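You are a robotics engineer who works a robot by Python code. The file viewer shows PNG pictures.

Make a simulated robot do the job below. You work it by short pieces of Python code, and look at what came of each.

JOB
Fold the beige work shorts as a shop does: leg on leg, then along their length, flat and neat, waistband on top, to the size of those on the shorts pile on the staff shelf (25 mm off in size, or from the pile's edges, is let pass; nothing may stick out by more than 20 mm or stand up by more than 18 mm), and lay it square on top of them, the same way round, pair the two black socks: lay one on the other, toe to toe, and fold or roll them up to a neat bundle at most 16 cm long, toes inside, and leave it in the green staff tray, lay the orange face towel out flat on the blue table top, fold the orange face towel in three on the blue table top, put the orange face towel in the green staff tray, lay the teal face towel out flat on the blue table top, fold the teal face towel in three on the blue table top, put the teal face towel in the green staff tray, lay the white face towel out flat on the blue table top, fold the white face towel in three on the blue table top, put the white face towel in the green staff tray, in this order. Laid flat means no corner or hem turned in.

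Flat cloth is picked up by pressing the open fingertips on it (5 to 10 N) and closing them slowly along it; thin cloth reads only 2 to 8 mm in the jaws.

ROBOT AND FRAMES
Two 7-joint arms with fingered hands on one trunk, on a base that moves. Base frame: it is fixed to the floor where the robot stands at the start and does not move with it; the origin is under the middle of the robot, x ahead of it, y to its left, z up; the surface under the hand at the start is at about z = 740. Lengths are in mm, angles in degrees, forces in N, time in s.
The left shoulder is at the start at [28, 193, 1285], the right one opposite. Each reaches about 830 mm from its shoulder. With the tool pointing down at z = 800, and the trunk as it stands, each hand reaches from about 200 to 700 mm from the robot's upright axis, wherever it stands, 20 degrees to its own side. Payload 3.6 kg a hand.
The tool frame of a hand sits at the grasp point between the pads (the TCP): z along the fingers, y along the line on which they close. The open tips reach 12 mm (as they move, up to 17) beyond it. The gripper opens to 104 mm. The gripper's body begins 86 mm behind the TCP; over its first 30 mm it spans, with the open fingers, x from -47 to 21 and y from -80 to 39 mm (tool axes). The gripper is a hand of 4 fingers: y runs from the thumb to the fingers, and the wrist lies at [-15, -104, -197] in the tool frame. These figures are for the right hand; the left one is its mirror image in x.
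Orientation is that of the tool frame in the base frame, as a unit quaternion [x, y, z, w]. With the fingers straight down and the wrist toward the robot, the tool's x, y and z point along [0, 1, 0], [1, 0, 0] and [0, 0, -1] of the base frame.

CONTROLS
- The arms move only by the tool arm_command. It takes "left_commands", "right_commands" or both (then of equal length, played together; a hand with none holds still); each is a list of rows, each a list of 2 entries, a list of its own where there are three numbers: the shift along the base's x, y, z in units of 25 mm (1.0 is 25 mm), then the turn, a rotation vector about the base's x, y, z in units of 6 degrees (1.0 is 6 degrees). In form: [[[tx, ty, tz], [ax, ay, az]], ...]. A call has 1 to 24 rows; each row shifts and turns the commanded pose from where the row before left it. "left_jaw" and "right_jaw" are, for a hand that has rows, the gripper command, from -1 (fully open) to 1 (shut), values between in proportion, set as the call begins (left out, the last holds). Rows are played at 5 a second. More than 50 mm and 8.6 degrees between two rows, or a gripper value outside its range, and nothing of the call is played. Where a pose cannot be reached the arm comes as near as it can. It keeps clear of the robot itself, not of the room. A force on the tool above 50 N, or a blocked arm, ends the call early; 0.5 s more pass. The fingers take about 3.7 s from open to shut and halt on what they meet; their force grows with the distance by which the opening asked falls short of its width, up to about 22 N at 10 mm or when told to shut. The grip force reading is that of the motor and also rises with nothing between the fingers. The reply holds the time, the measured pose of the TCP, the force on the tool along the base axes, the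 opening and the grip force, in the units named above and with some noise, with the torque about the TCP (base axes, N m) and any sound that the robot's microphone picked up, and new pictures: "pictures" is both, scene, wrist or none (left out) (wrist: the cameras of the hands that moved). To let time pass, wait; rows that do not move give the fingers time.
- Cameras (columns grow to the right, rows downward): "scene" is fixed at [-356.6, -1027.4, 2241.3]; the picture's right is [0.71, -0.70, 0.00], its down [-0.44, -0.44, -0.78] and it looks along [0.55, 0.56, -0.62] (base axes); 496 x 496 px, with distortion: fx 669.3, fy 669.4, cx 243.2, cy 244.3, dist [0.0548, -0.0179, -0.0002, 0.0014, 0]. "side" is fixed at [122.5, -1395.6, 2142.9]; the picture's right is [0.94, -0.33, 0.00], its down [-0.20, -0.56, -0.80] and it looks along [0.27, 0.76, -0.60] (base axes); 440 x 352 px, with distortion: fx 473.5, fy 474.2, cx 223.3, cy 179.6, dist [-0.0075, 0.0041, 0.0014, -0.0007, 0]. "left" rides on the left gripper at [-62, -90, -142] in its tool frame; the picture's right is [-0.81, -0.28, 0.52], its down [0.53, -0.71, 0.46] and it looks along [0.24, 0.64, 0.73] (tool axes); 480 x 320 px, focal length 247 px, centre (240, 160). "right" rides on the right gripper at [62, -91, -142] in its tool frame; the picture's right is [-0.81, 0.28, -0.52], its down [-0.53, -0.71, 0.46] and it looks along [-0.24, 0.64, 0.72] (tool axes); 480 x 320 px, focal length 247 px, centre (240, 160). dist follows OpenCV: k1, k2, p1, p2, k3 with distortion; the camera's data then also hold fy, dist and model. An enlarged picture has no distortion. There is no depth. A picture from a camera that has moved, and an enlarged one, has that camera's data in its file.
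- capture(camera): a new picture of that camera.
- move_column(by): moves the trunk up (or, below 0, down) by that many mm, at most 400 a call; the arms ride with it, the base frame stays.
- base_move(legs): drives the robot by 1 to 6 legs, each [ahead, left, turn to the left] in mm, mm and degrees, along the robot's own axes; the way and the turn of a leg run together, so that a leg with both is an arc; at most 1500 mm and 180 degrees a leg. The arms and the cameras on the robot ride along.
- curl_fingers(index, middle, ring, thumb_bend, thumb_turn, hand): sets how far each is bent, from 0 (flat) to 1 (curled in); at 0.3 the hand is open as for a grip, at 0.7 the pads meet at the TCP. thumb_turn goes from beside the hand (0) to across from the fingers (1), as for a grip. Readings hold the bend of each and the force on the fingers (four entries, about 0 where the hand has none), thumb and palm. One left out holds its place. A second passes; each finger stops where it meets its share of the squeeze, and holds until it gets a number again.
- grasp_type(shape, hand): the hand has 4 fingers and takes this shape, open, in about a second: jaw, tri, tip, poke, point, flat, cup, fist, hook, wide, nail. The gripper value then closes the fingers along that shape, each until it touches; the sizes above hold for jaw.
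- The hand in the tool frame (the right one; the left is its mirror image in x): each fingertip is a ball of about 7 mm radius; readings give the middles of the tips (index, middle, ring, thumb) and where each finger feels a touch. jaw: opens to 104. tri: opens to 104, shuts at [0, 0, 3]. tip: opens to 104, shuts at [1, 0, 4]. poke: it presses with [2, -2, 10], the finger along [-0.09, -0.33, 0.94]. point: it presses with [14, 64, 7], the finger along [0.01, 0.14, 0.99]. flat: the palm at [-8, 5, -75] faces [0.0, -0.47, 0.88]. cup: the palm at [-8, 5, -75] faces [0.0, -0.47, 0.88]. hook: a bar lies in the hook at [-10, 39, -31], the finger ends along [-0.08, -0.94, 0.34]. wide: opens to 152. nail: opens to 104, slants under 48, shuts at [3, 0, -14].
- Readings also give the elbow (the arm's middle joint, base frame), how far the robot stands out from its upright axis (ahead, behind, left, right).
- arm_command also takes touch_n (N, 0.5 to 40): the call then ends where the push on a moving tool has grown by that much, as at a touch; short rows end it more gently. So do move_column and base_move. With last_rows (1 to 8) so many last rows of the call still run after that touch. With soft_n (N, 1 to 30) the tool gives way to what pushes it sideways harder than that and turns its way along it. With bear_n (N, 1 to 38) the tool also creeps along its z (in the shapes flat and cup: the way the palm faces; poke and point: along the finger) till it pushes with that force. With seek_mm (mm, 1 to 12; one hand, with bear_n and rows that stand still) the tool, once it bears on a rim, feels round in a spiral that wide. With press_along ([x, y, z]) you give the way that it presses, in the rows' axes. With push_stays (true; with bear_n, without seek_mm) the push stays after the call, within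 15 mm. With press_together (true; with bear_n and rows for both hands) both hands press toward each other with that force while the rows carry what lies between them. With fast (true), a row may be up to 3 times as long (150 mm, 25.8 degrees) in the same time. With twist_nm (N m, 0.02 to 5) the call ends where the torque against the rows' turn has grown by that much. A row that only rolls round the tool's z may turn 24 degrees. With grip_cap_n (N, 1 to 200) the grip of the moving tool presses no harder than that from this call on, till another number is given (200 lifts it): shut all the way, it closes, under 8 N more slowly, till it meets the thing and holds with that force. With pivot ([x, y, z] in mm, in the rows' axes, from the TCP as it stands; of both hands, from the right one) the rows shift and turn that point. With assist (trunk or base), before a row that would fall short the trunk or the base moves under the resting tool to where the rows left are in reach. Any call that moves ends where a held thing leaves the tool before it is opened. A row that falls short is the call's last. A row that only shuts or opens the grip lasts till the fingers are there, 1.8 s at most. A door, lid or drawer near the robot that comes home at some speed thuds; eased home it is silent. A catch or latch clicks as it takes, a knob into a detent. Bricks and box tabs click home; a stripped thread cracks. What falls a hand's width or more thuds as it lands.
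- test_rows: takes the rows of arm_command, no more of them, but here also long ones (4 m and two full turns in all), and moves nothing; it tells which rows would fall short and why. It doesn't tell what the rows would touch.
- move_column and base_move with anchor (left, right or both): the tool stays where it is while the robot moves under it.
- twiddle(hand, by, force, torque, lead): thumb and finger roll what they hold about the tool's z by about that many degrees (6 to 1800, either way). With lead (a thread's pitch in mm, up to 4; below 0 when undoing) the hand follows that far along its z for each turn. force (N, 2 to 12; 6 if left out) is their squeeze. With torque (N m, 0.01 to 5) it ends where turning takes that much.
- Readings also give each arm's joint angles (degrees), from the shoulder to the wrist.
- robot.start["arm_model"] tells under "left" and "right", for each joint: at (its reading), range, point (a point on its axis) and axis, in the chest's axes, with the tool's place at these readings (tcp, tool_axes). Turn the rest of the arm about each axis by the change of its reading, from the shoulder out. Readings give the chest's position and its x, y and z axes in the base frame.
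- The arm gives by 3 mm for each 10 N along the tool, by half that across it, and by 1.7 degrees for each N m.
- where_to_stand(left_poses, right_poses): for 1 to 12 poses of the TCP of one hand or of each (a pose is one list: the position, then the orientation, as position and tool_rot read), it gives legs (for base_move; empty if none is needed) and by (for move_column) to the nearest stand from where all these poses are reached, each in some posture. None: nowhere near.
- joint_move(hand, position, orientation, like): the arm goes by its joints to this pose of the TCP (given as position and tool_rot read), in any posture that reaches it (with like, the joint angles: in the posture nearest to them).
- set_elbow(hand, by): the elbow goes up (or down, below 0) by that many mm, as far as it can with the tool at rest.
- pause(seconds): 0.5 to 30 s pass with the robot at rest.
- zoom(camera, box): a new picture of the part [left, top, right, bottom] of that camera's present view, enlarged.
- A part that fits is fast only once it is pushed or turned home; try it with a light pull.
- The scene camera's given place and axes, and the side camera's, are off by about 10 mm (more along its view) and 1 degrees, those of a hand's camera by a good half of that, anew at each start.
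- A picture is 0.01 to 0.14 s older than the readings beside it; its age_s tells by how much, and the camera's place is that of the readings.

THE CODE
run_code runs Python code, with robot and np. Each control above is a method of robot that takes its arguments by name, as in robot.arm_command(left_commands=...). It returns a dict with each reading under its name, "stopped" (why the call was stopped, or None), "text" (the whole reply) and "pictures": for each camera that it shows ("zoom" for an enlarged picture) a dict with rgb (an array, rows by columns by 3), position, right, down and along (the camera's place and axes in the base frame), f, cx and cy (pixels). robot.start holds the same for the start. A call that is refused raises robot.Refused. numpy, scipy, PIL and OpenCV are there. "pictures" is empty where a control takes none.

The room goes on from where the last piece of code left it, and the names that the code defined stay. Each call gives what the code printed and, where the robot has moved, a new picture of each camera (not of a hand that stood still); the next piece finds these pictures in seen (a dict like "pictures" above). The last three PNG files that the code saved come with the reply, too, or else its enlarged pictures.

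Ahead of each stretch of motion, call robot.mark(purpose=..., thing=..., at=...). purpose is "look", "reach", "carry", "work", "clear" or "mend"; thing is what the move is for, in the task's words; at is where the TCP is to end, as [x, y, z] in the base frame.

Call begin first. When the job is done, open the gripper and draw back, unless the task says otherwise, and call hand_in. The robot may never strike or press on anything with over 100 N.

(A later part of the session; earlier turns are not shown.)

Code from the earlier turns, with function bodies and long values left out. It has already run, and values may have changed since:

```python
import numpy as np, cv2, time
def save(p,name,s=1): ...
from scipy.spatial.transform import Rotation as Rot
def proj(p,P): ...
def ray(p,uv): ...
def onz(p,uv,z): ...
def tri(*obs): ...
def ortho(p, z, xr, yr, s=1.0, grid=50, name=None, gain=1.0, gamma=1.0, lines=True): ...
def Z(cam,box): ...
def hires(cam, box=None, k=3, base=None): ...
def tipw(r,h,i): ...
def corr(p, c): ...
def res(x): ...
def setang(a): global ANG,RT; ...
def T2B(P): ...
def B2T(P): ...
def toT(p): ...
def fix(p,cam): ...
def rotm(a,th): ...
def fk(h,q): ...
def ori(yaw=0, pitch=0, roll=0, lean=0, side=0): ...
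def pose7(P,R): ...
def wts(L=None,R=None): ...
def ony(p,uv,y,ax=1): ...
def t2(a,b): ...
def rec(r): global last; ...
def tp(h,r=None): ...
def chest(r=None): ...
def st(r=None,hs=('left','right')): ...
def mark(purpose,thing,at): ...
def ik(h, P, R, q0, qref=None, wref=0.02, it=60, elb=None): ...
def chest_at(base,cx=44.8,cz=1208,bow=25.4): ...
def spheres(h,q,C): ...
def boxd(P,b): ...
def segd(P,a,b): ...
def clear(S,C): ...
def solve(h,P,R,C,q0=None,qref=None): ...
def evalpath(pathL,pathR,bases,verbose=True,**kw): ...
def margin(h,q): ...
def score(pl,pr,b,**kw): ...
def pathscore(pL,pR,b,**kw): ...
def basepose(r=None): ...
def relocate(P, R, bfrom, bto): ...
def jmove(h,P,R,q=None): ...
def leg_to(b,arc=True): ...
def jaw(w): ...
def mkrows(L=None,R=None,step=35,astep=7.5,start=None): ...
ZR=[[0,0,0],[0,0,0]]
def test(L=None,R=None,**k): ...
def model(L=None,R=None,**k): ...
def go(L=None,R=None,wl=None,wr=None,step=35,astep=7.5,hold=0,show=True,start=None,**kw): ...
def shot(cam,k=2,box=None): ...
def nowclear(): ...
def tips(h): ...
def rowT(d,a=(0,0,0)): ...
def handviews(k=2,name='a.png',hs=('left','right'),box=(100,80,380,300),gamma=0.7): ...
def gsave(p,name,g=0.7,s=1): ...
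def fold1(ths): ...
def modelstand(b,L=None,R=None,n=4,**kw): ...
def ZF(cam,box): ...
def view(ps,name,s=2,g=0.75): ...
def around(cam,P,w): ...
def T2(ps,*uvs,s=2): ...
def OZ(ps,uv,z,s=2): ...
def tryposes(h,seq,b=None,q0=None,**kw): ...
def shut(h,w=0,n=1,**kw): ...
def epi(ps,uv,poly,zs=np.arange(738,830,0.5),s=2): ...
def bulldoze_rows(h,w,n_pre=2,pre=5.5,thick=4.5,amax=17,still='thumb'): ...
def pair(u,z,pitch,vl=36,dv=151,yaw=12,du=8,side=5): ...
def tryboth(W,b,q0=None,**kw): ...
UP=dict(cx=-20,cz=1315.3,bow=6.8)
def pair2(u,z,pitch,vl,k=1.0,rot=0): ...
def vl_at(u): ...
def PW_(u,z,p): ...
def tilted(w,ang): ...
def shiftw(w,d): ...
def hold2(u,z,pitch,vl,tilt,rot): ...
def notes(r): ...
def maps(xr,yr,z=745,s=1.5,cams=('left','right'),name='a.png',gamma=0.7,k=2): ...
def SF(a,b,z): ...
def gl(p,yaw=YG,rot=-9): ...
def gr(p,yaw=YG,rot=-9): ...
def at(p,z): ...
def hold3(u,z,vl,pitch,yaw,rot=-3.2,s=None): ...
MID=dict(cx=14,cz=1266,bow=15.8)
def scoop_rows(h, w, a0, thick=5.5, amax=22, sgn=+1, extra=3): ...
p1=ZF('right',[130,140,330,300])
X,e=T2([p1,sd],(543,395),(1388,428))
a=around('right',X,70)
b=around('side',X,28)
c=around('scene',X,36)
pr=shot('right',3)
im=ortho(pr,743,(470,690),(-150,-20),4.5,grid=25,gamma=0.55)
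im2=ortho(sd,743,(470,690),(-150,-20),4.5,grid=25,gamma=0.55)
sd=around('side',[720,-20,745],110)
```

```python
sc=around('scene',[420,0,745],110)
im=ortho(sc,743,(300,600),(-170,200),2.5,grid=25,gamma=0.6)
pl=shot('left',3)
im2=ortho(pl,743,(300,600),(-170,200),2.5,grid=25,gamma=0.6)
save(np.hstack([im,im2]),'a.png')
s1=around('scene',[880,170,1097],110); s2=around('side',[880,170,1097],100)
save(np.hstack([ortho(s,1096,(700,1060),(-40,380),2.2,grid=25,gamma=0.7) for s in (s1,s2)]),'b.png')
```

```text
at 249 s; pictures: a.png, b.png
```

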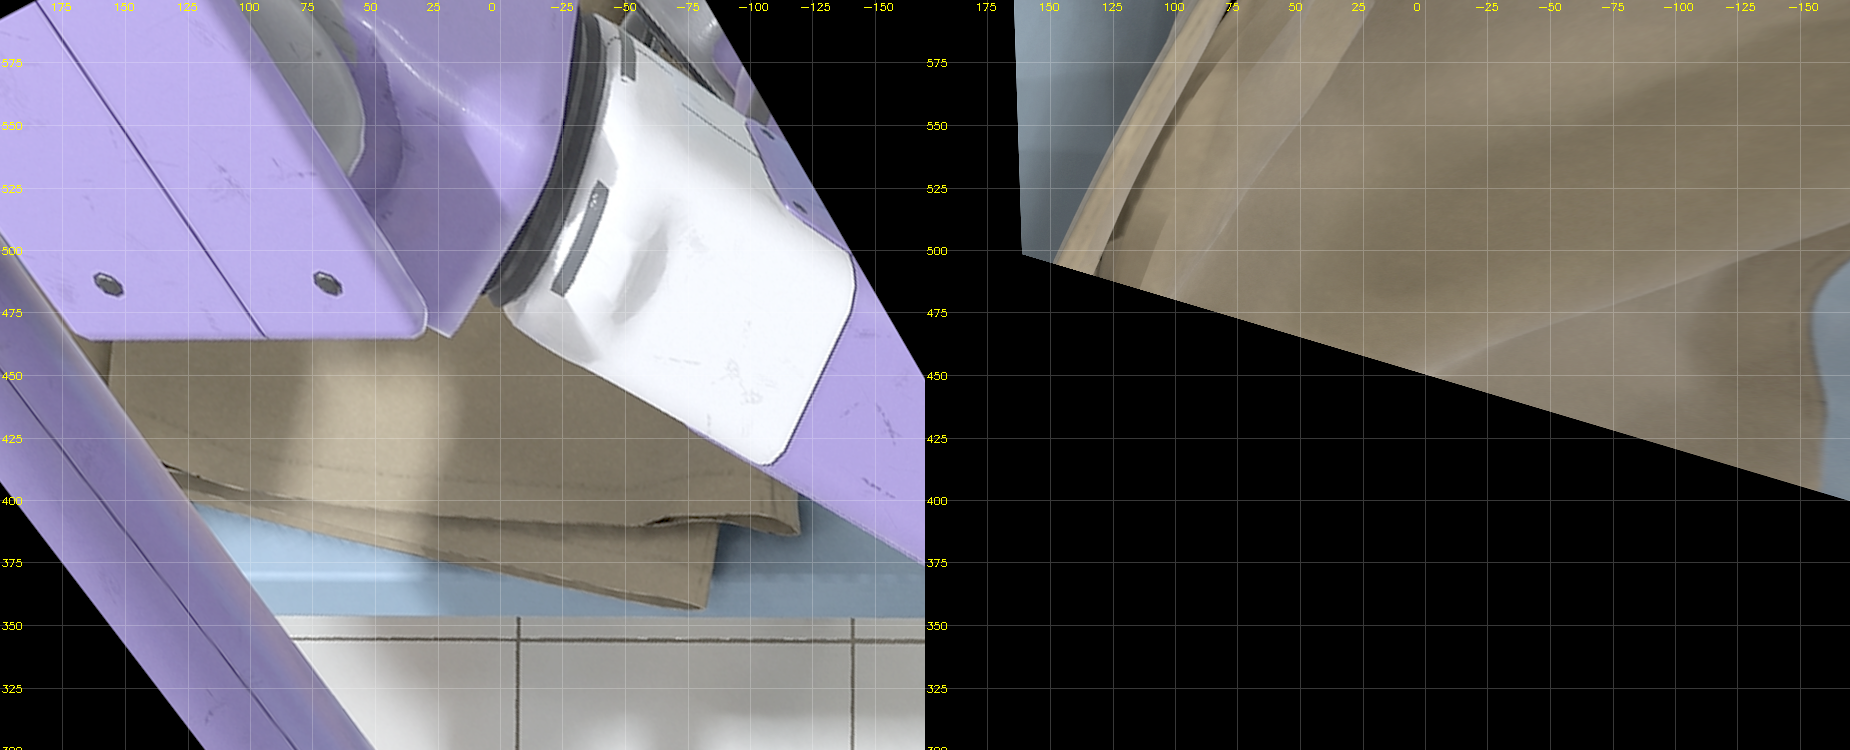

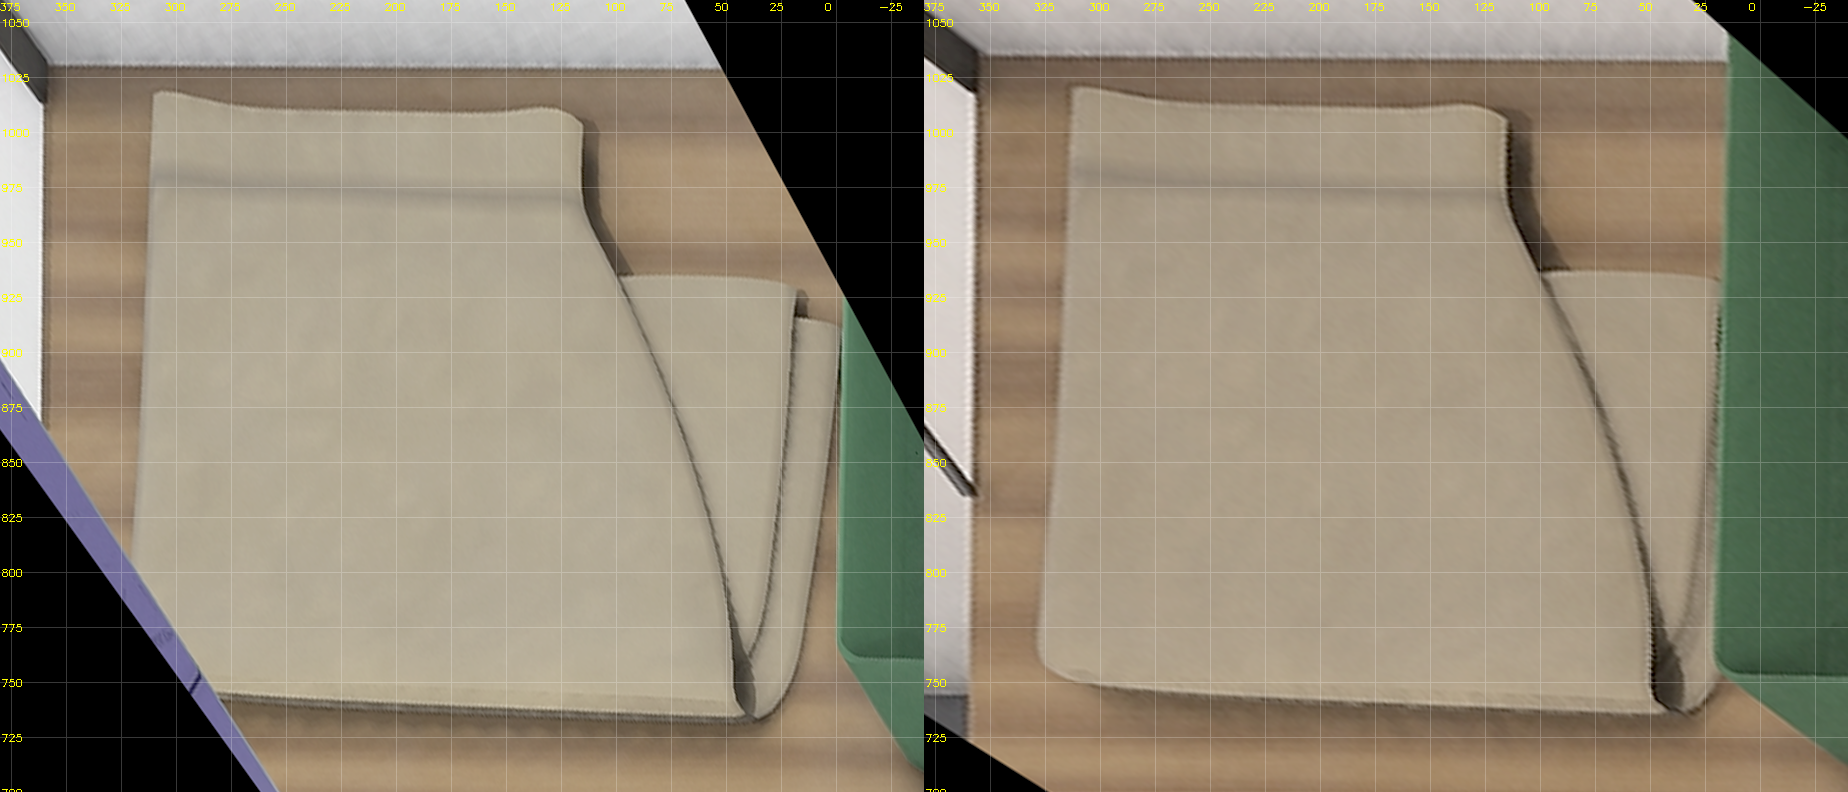

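```python
P1=np.array([580,-58,765.]); mark('mend','beige work shorts',P1)
go(R=[(P1,ori(24,pitch=16))],step=14,show=False)
pa=ZF('right',[130,140,330,300])
rec(robot.arm_command(right_commands=[rowT([0,-1,1])]*2,right_jaw=jaw(20)))
P2=np.array([567,-84,769.]); R2=ori(18,pitch=12)
mark('reach','beige work shorts',P2)
go(R=[(np.array([574,-82,770.]),ori(22,pitch=14)),(P2,R2)],wr=54,step=7,hold=3)
print(tips('right'))
view([pa,ZF('right',[130,140,330,300])],'a.png',2,0.6)
pr=shot('right',3); sd=around('side',[570,-90,745],70)
im=ortho(pr,743,(470,690),(-150,-20),4.5,grid=25,gamma=0.55)
im2=ortho(sd,743,(470,690),(-150,-20),4.5,grid=25,gamma=0.55)
save(np.hstack([im,im2]),'b.png'); print(pr['position'])
```

```text
t 252.5 stopped None | base [175.   6.] 0.2 chest [ 219.7    9.4 1209.5] bow 25.3 [-432.0, 104.0]
  right [566.8 -84.1 768.6] y [0.93, 0.3, 0.2] z [0.2, 0.06, -0.98] F [0.3 0.5 0. ] w 52.4 gf 0.1 ff [0.0, 0.1, 0.0, 0.0, 0.1, 0.0] 
     el [ 186.5 -286.   910. ] q [9.6, 21.2, -22.8, 125.2, 0.0, -54.4, 16.4]
[[597.5 -67.7 771.7]
 [602.5 -84.2 771.1]
 [607.1 -99.5 775.8]
 [534.2 -94.8 757.8]]
offsets [0, 960, 1920]
[433.7 -59.2 886.9]
at 253 s; pictures: scene, right, side, a.png, b.png
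```

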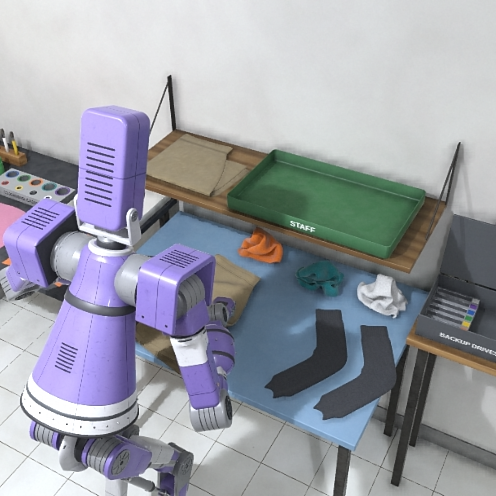

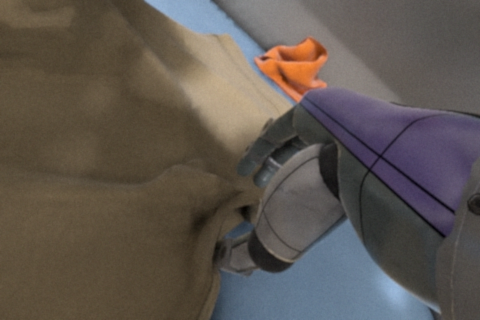

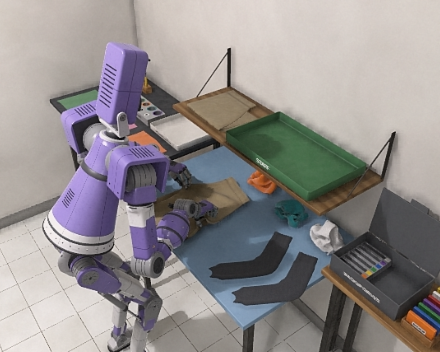

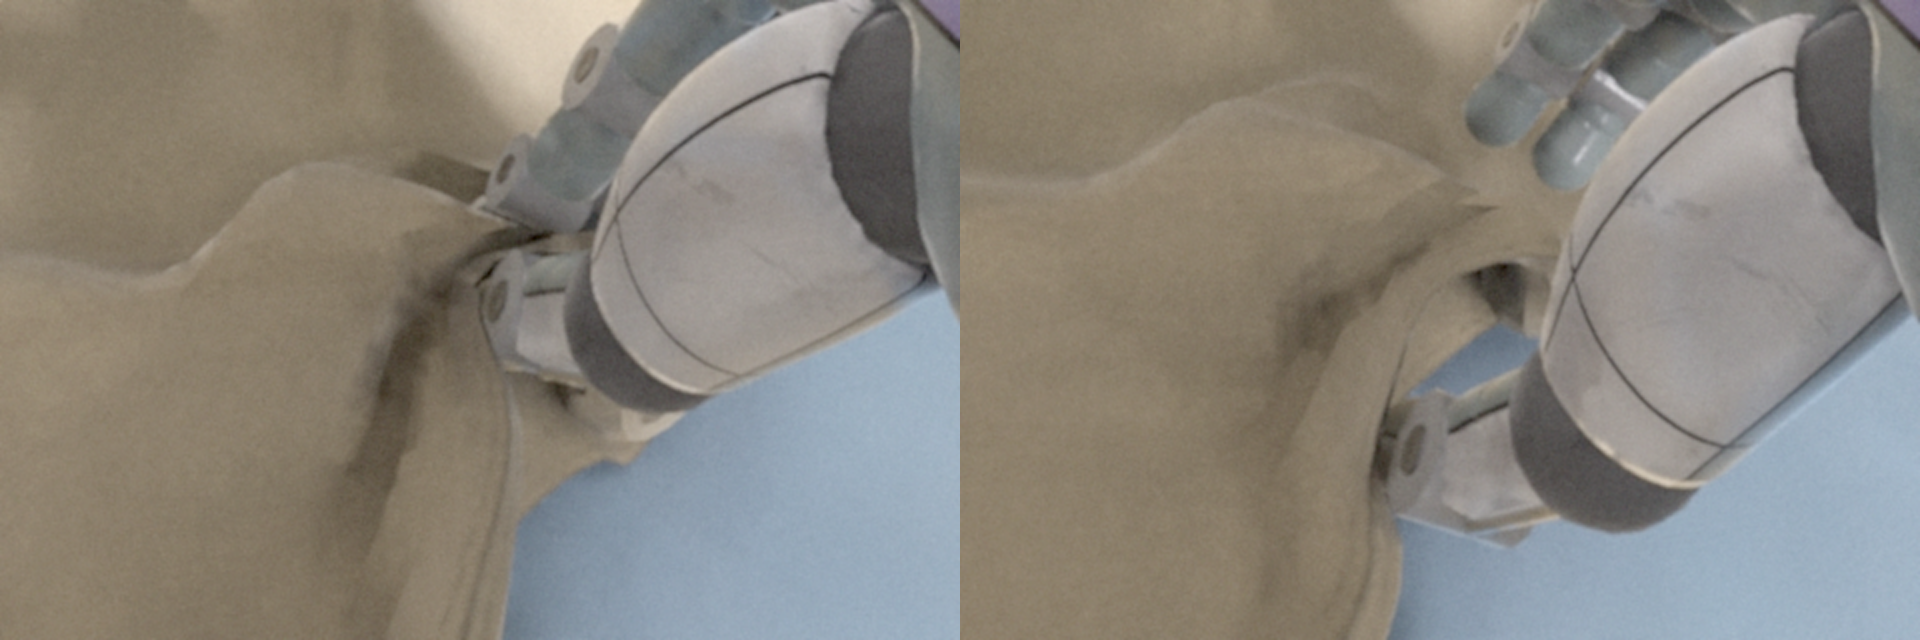

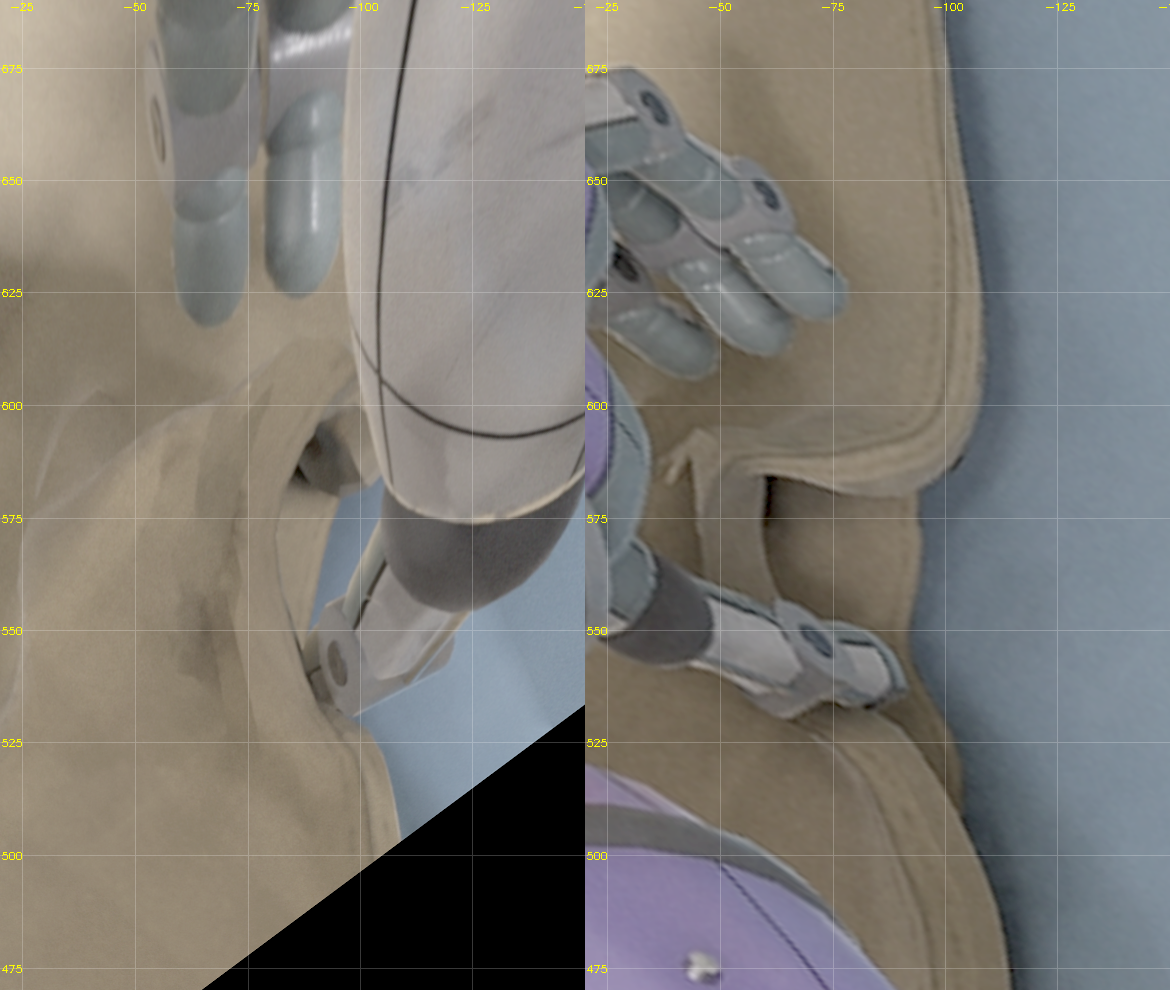

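```python
R3=ori(14,pitch=1.5)
th=tp('right')[1].inv().apply(tips('right')[3]-tp('right')[0]); print(th)
Pth=np.array([536.,-86,751.]); P3=Pth-R3.apply(th); print(P3)
Rm=ori(16,pitch=6); Pm=np.array([536,-93,754.5])-Rm.apply(th)
mark('work','beige work shorts',P3)
go(R=[(Pm,Rm),(P3+[0,0,1.5],R3)],step=8,show=False)
r=rec(robot.arm_command(right_commands=[rowT([0,0,-2]),ZR,ZR],bear_n=8,press_along=[0,0,-1])); print(notes(r)); st(hs=['right']); print(tips('right'))
sd=around('side',[570,-90,745],45)
view([ZF('right',[130,140,330,300]),sd],'a.png',2,0.6)
```

```text
[ -0.2 -35.8   3.6]
[570.6 -77.2 755.5]
[]
t 254.1 stopped None | base [175.   6.] 0.2 chest [ 219.     9.5 1209.7] bow 25.2 [-432.0, 104.0]
  right [571.1 -76.9 753.1] y [0.97, 0.24, 0.03] z [0.03, 0.0, -1.0] F [-0.4 -0.1 10.2] w 52.6 gf 0.1 ff [0.0, 0.1, 0.1, 0.0, 0.1, 0.0] 
     el [ 220.3 -257.7  897. ] q [16.6, 16.1, -24.6, 120.7, 0.0, -68.6, 17.0]
[[601.6 -63.5 750.7]
 [605.5 -80.1 749.3]
 [611.1 -94.7 754.2]
 [536.5 -85.8 748.5]]
offsets [0, 960, 1840]
at 254 s; pictures: scene, right, side, a.png
```

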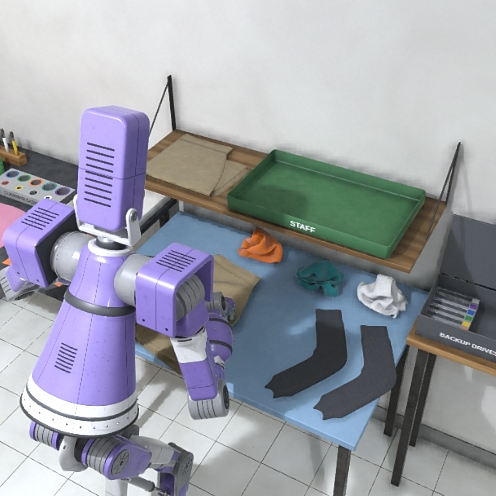

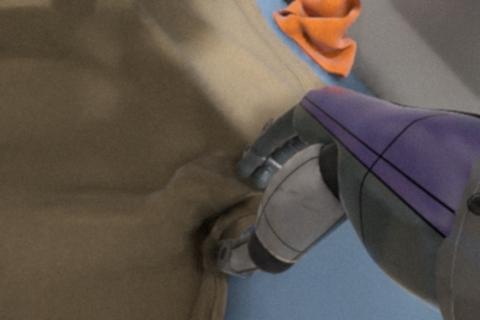

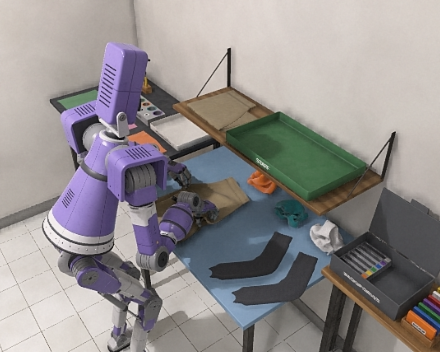

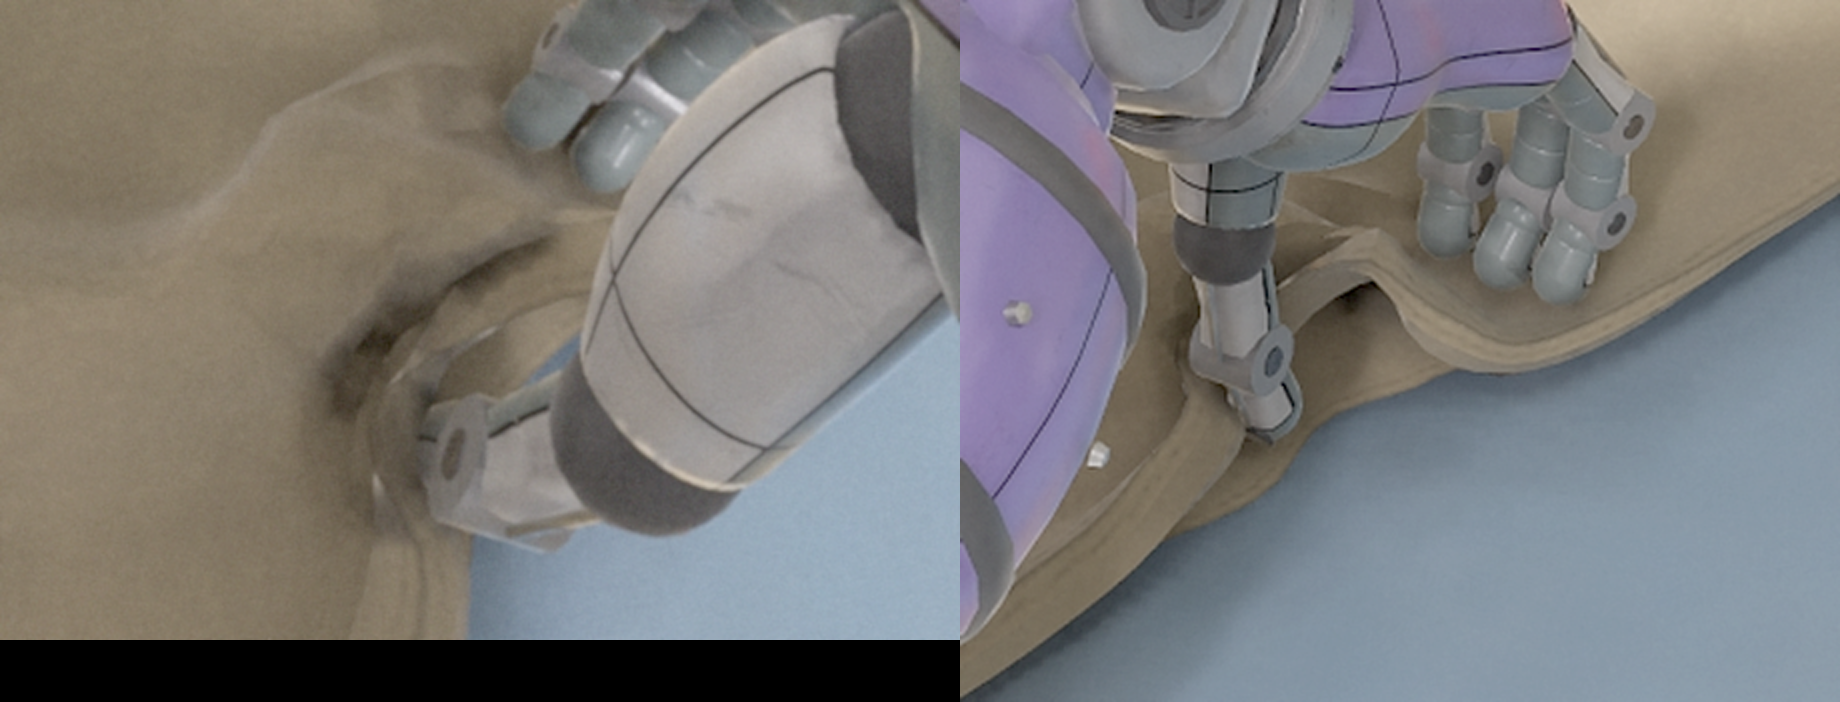

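```python
rows=scoop_rows('right',52.6,1.5,thick=2.4,amax=10,sgn=+1)
r=rec(robot.arm_command(right_commands=rows,right_jaw=1,bear_n=8,press_along=[0,0,-1])); print(notes(r)); st(hs=['right']); print(tips('right'))
sd=around('side',[580,-90,745],45)
view([ZF('right',[130,140,330,300]),sd],'a.png',2,0.6); view([ZF('left',[250,60,390,160])],'b.png',2,0.6)
```

```text
[]
t 256.9 stopped None | base [175.   6.] 0.2 chest [ 219.4    9.5 1209.5] bow 25.2 [-432.0, 104.0]
  right [597.  -69.4 755.5] y [0.96, 0.24, 0.17] z [0.16, 0.04, -0.99] F [-1.   0.8  6.4] w 2.5 gf 21.8 ff [0.0, 0.1, 0.0, 0.1, 0.0, 0.0] 
     el [ 215.8 -255.2  897. ] q [15.8, 15.5, -24.3, 118.0, -3.0, -57.6, 17.9]
[[599.1 -63.2 752.5]
 [605.1 -79.5 752.4]
 [604.9 -96.7 755.1]
 [582.2 -73.4 749.4]]
offsets [0, 960, 1840]
offsets [0, 960]
at 257 s; pictures: scene, right, side, a.png, b.png
```

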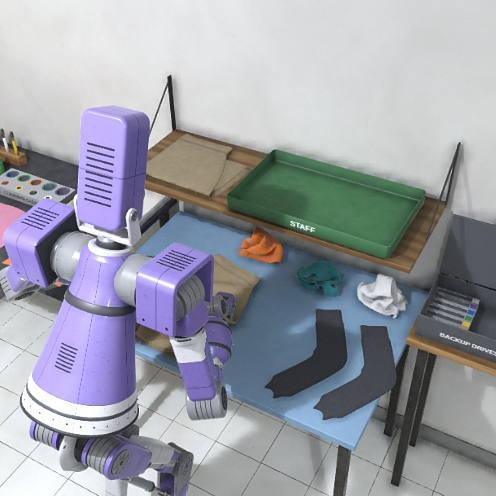

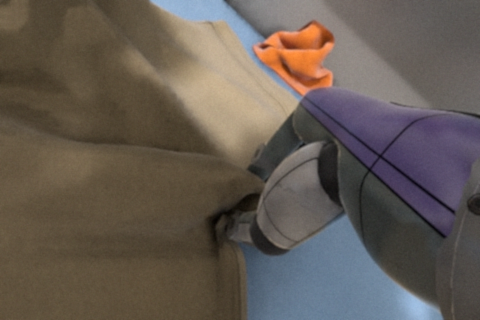

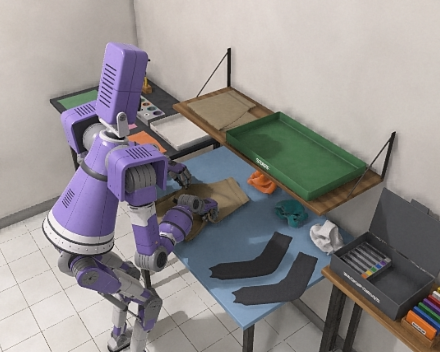

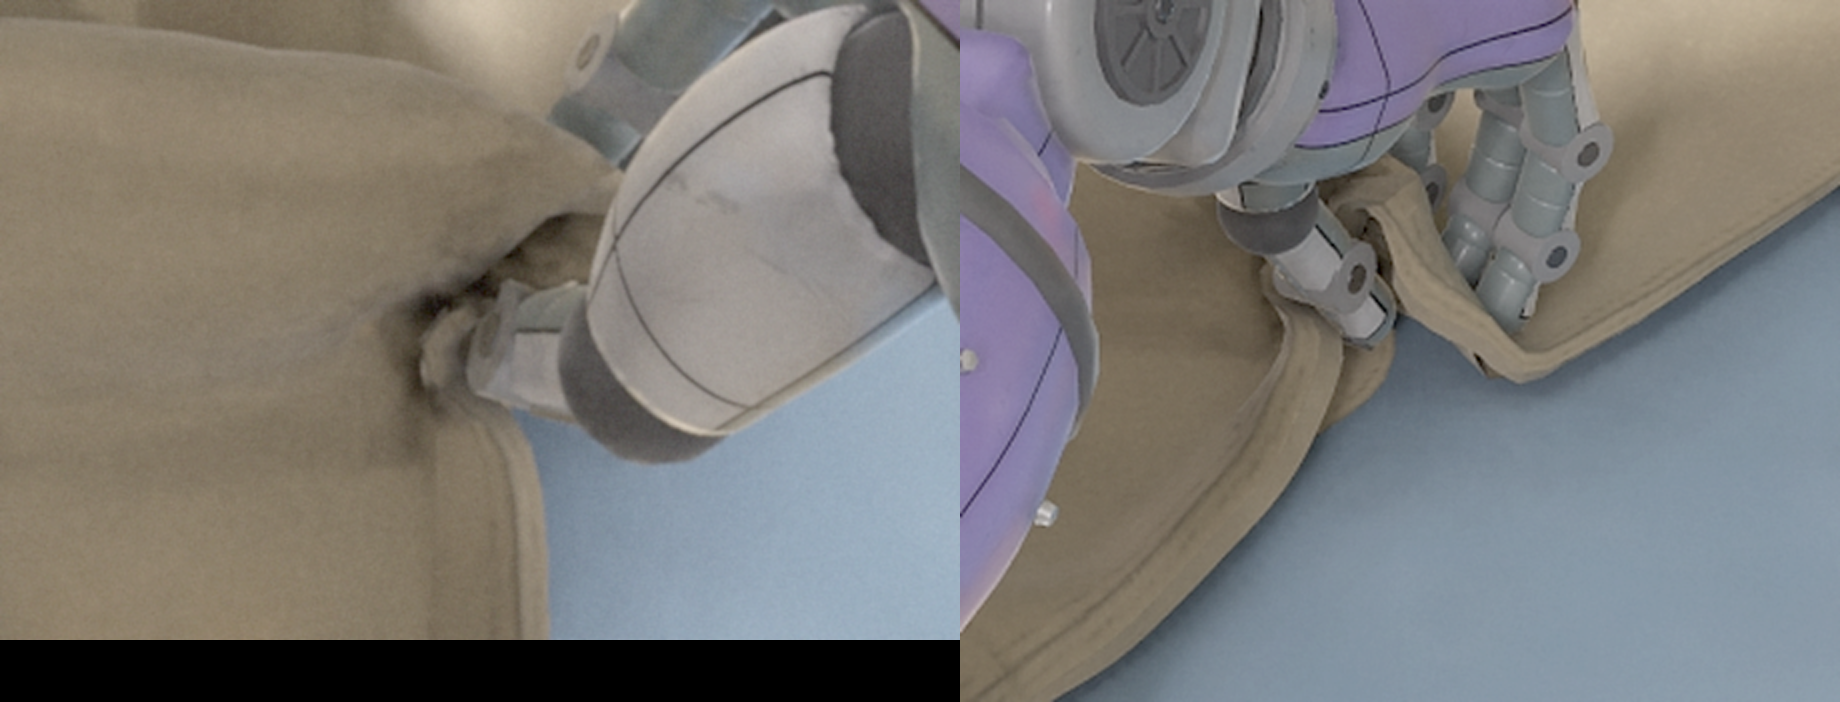

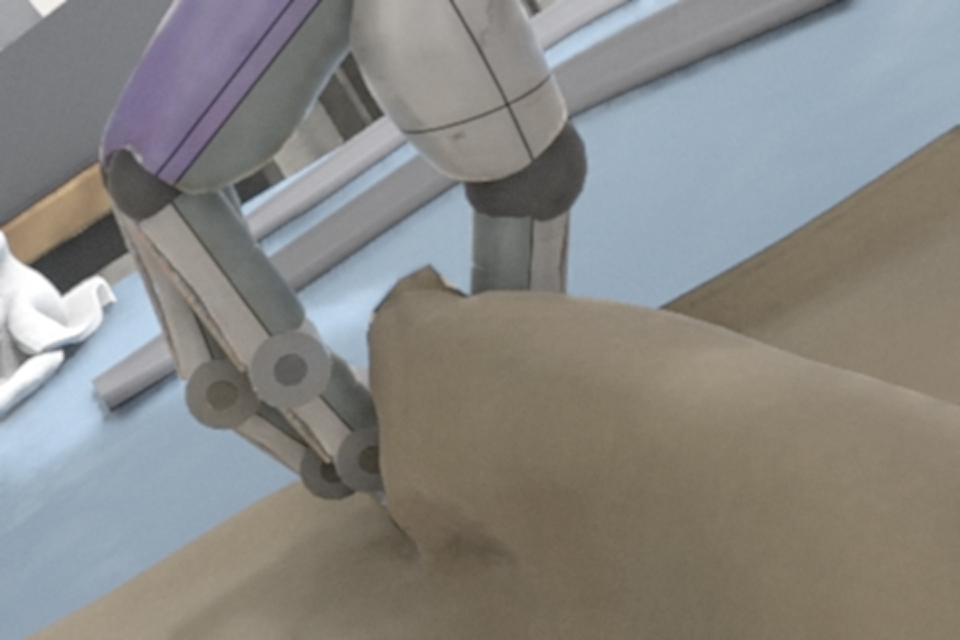

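```python
P=SF(586,6,790); Rr=ori(16,pitch=18)
mark('carry','beige work shorts',P)
go(R=[(SF(596,20,770),ori(14,pitch=12)),(P,Rr)],step=16,hold=2)
p1=ZF('right',[130,140,330,300]); sd=around('side',[590,-90,770],70)
view([p1,sd],'a.png',2,0.6); view([shot('left',2),shot('right',2)],'b.png',1)
```

```text
t 258.4 stopped None | base [175.   6.] 0.2 chest [ 219.8    9.5 1209.5] bow 25.3 [-432.0, 104.0]
  right [579.4 -86.4 787.2] y [0.91, 0.26, 0.31] z [0.3, 0.08, -0.95] F [0.6 2.4 0. ] w 0.0 gf 21.8 ff [0.0, 0.1, 0.0, 0.0, 0.1, 0.0] 
     el [ 177.  -283.1  911. ] q [7.8, 20.6, -21.4, 126.4, -3.6, -48.7, 18.7]
offsets [0, 960, 1840]
offsets [0, 960, 1920]
at 258 s; pictures: scene, right, side, a.png, b.png
```

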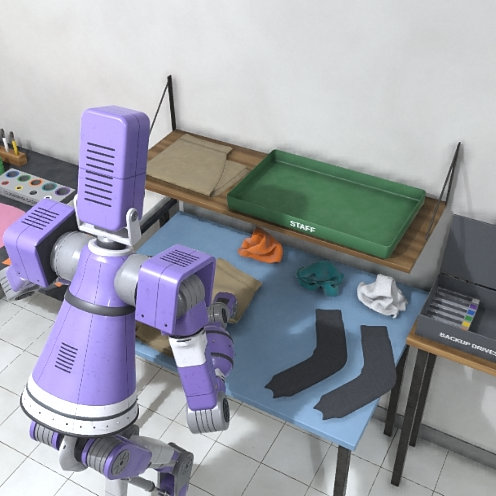

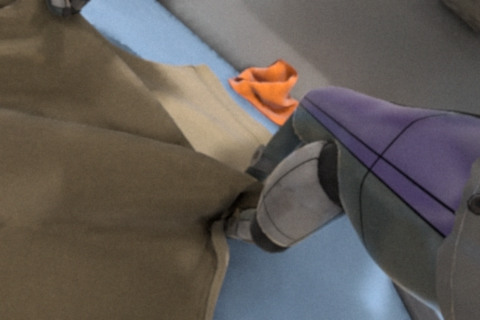

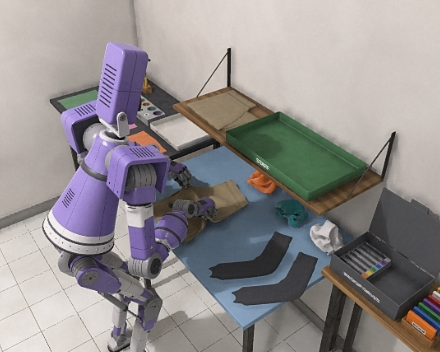

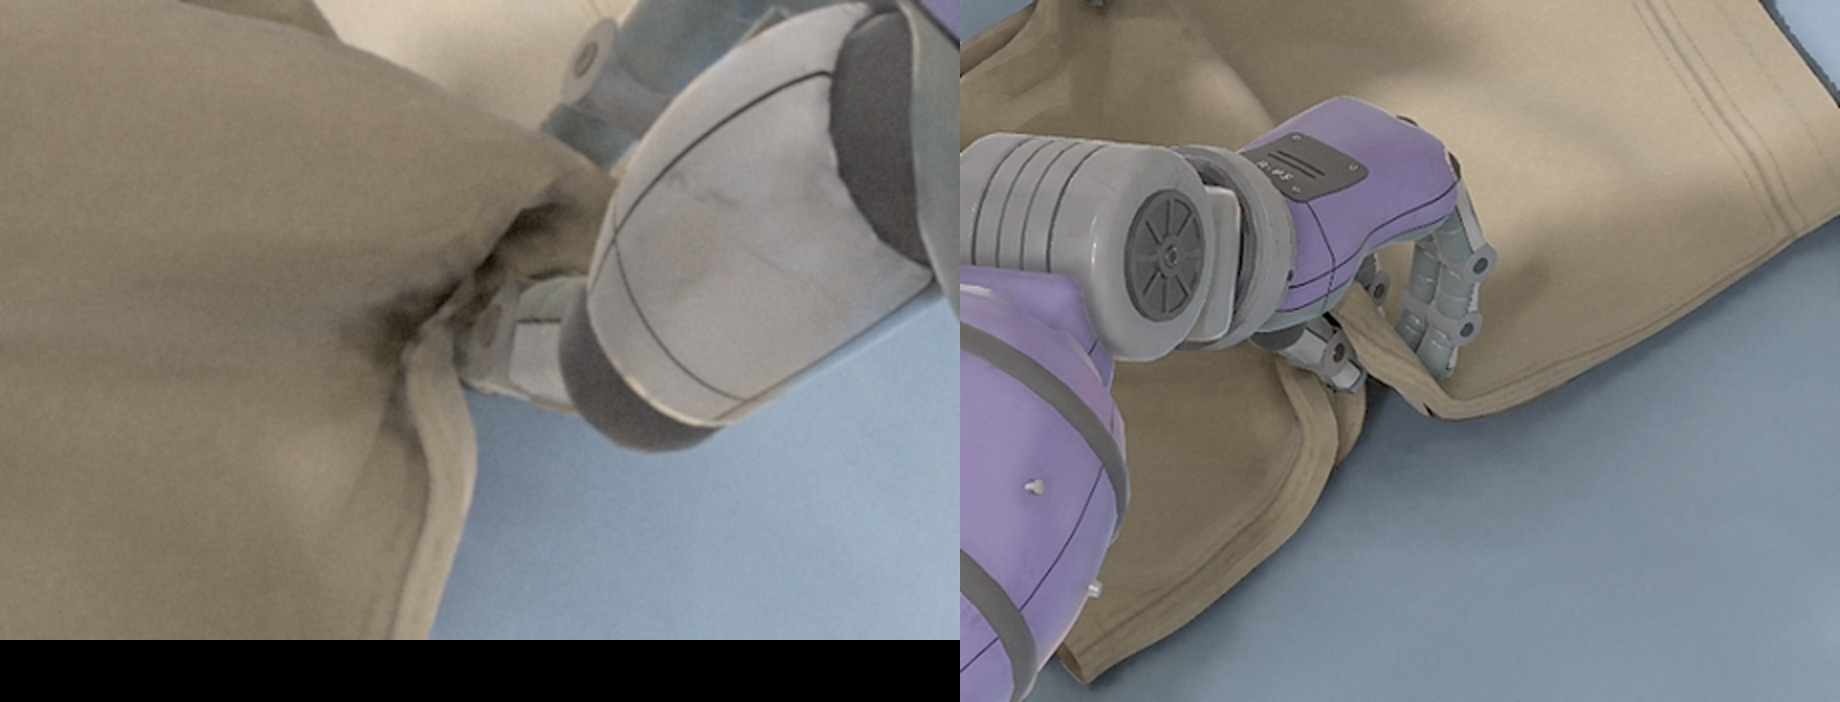

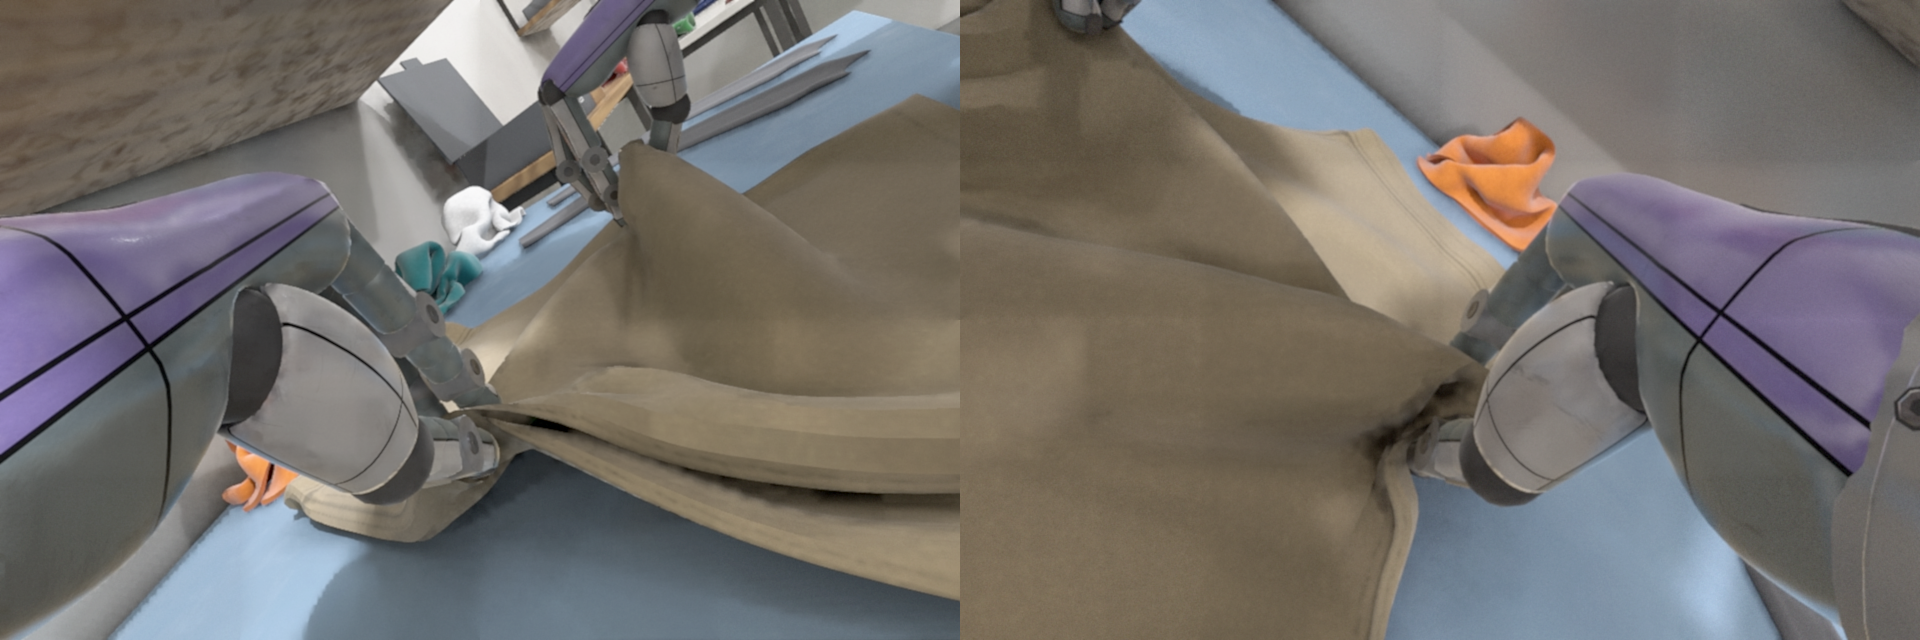

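```python
st()
def H4(u,z,vl,pl,yl,pr,yr,rot=-3.2,da=0,dz=-28,s=213):
    D=Rot.from_euler('z',rot,degrees=True); p=np.array([u,vl,z],float)
    return (p,gl(pl,yl,rot)),(p+D.apply([da,-s,dz]),gr(pr,yr,rot))
W1=[H4(615,900,135,34,54,24,25,rot=-8,da=6)]
b0=basepose()
print('low'); q=tryboth(W1,b0,cx=45,cz=1209.5,bow=25.3)
W2=[H4(615,956,135,34,54,24,25,rot=-8,da=6),H4(640,1060,150,44,46,42,24,rot=-6),H4(658,1160,165,54,40,54,24,rot=-5),H4(662,1270,180,60,38,62,24,rot=-4),H4(668,1385,195,62,36,66,24)]
print('MID'); q1=tryboth(W2,b0,q0=q,**MID)
print('UP'); q2=tryboth(W2,b0,q0=q,**UP)
bS=np.array([272,95,0.])
W3=[H4(765,1385,284,62,36,66,24),H4(890,1385,284,60,35,62,22),H4(1005,1375,284,58,34,60,20),H4(990,1335,285,56,36,60,20,da=3,dz=-27),H4(930,1265,288,50,42,60,20,da=12,dz=-22),H4(850,1190,290,42,48,60,20,da=22,dz=-14),H4(790,1140,292,37,53,60,20,da=27,dz=-8),H4(762,1118,293,35,55,60,20,da=29,dz=-3)]
print('shelf MID'); tryboth(W3,bS,q0=q1,**MID)
print('shelf UP'); tryboth(W3,bS,q0=q2,**UP);
```

```text
t 258.4 stopped None | base [175.   6.] 0.2 chest [ 219.8    9.5 1209.5] bow 25.3 [-432.0, 104.0]
  left [603.6 126.8 802.5] y [0.33, -0.78, 0.53] z [0.2, -0.49, -0.85] F [ 0.5 -1.3  0.2] w 0.0 gf 22.1 ff [0.0, 0.0, 0.0, 0.0, 0.0, 0.1] 
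     el [274.8 406.4 967. ] q [28.5, 43.0, -24.0, 99.4, 106.3, -44.9, -76.5]
  right [579.4 -86.4 787.2] y [0.91, 0.26, 0.31] z [0.3, 0.08, -0.95] F [0.6 2.4 0. ] w 0.0 gf 21.8 ff [0.0, 0.1, 0.0, 0.0, 0.1, 0.0] 
     el [ 177.  -283.1  911. ] q [7.8, 20.6, -21.4, 126.4, -3.6, -48.7, 18.7]
low
[615, 135, 900] l e=0 [29, 53, -19, 114, 104, -38, -58] (('shelf', 8, 103), 180) | r e=0 [12, 20, -22, 138, -2, -58, 18] (('table', 9, 143), 73) | arms 168
MID
[615, 135, 956] l e=0 [26, 50, -23, 108, 105, -40, -59] (('shelf', 8, 70), 172) | r e=0 [9, 21, -22, 132, 0, -57, 18] (('shelf', 9, 111), 67) | arms 168
[640, 150, 1060] l e=0 [25, 56, -16, 117, 104, -29, -46] (('shelf', 9, 31), 182) | r e=0 [12, 19, -21, 139, -3, -50, 19] (('shelf', 9, 59), 68) | arms 180
[658, 165, 1160] l e=0 [29, 62, -12, 123, 100, -19, -31] (('shelf', 9, 84), 188) | r e=0 [22, 16, -21, 142, -2, -52, 18] (('tray', 9, 57), 81) | arms 189
[662, 180, 1270] l e=0 [40, 66, -8, 125, 90, -20, -8] (('shelf', 10, 169), 188) | r e=7 [39, 11, -22, 143, 1, -63, 18] (('tray', 9, 129), 97) | arms 194
[668, 195, 1385] l e=0 [65, 64, -13, 119, 84, -34, 8] (('shelf', 4, 267), 204) | r e=0 [62, 4, -20, 138, 5, -77, 18] (('shelf', 2, 194), 83) | arms 196
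UP
[615, 135, 956] l e=0 [22, 42, -26, 93, 107, -44, -71] (('shelf', 8, 70), 149) | r e=0 [3, 21, -24, 119, 0, -47, 20] (('shelf', 9, 111), 55) | arms 168
[640, 150, 1060] l e=0 [20, 47, -19, 105, 108, -33, -59] (('shelf', 9, 31), 159) | r e=0 [4, 19, -22, 126, -4, -38, 20] (('shelf', 9, 59), 51) | arms 180
[658, 165, 1160] l e=0 [22, 52, -15, 112, 107, -23, -48] (('shelf', 9, 84), 171) | r e=0 [11, 16, -21, 131, -4, -38, 20] (('tray', 9, 57), 58) | arms 189
[662, 180, 1270] l e=0 [32, 61, -16, 117, 101, -17, -29] (('shelf', 10, 169), 193) | r e=0 [24, 13, -22, 135, -2, -48, 19] (('tray', 9, 134), 86) | arms 194
[668, 195, 1385] l e=0 [51, 62, -17, 116, 86, -26, -2] (('shelf', 10, 269), 206) | r e=0 [44, 8, -22, 134, 3, -63, 19] (('tray', 10, 217), 121) | arms 196
shelf MID
[765, 284, 1385] l e=0 [65, 64, -12, 119, 84, -34, 8] (('shelf', 4, 221), 204) | r e=0 [62, 4, -20, 138, 5, -77, 18] (('shelf', 2, 98), 83) | arms 196
[890, 284, 1385] l e=0 [82, 45, -24, 91, 86, -41, -13] (('wall', 9, 132), 181) | r e=0 [70, 4, -18, 111, 8, -62, 15] (('tray', 3, 58), 141) | arms 193
[1005, 284, 1375] l e=0 [96, 27, -24, 52, 92, -46, -42] (('wall', 9, 16), 145) | r e=0 [80, 1, -19, 80, 10, -44, 11] (('wall', 9, 36), 125) | arms 191
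[990, 285, 1335] l e=0 [90, 30, -24, 59, 93, -47, -41] (('wall', 9, 29), 156) | r e=0 [73, 2, -19, 86, 8, -43, 12] (('tray', 4, 24), 134) | arms 191
[930, 288, 1265] l e=0 [77, 38, -22, 75, 97, -51, -38] (('strutL', 9, 78), 178) | r e=0 [59, 3, -20, 101, 3, -44, 14] (('tray', 4, -3), 153) | arms 188
[850, 290, 1190] l e=0 [62, 48, -19, 92, 102, -54, -37] (('strutL', 9, 79), 199) | r e=0 [41, 4, -21, 116, -4, -42, 14] (('tray', 5, 29), 122) | arms 183
[790, 292, 1140] l e=0 [50, 54, -16, 101, 106, -55, -40] (('shelf', 10, 41), 203) | r e=0 [28, 4, -23, 125, -9, -39, 15] (('shelf', 10, 3), 76) | arms 179
[762, 293, 1118] l e=0 [43, 57, -13, 106, 108, -54, -42] (('shelf', 10, 21), 199) | r e=0 [21, 4, -23, 129, -12, -36, 15] (('shelf', 10, -14), 53) | arms 177
shelf UP
[765, 284, 1385] l e=0 [50, 62, -17, 116, 86, -26, -2] (('shelf', 4, 238), 206) | r e=0 [44, 8, -22, 134, 3, -63, 19] (('tray', 4, 136), 121) | arms 196
[890, 284, 1385] l e=0 [69, 42, -25, 85, 91, -36, -25] (('wall', 9, 132), 189) | r e=0 [56, 6, -21, 105, 7, -50, 17] (('tray', 4, 86), 161) | arms 193
[1005, 284, 1375] l e=1 [88, 22, -22, 37, 99, -45, -59] (('wall', 9, 16), 147) | r e=0 [70, 3, -22, 71, 10, -33, 14] (('wall', 9, 36), 140) | arms 191
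[990, 285, 1335] l e=0 [81, 24, -22, 45, 99, -47, -58] (('wall', 9, 29), 158) | r e=0 [63, 3, -22, 76, 7, -32, 14] (('tray', 4, 47), 148) | arms 191
[930, 288, 1265] l e=0 [67, 33, -22, 63, 101, -51, -52] (('strutL', 9, 78), 182) | r e=0 [48, 4, -21, 91, 1, -32, 15] (('tray', 4, 21), 144) | arms 188
[850, 290, 1190] l e=0 [52, 42, -21, 81, 103, -53, -48] (('strutL', 9, 79), 199) | r e=0 [31, 4, -21, 105, -5, -30, 15] (('tray', 5, 29), 87) | arms 183
[790, 292, 1140] l e=0 [41, 48, -19, 91, 106, -55, -50] (('shelf', 10, 41), 189) | r e=0 [18, 3, -21, 113, -10, -26, 15] (('shelf', 10, 3), 39) | arms 179
[762, 293, 1118] l e=0 [36, 51, -18, 95, 108, -55, -52] (('shelf', 10, 21), 185) | r e=0 [12, 3, -21, 116, -12, -24, 15] (('shelf', 10, -14), 18) | arms 177
at 258 s; pictures: none, as the robot has not moved
```

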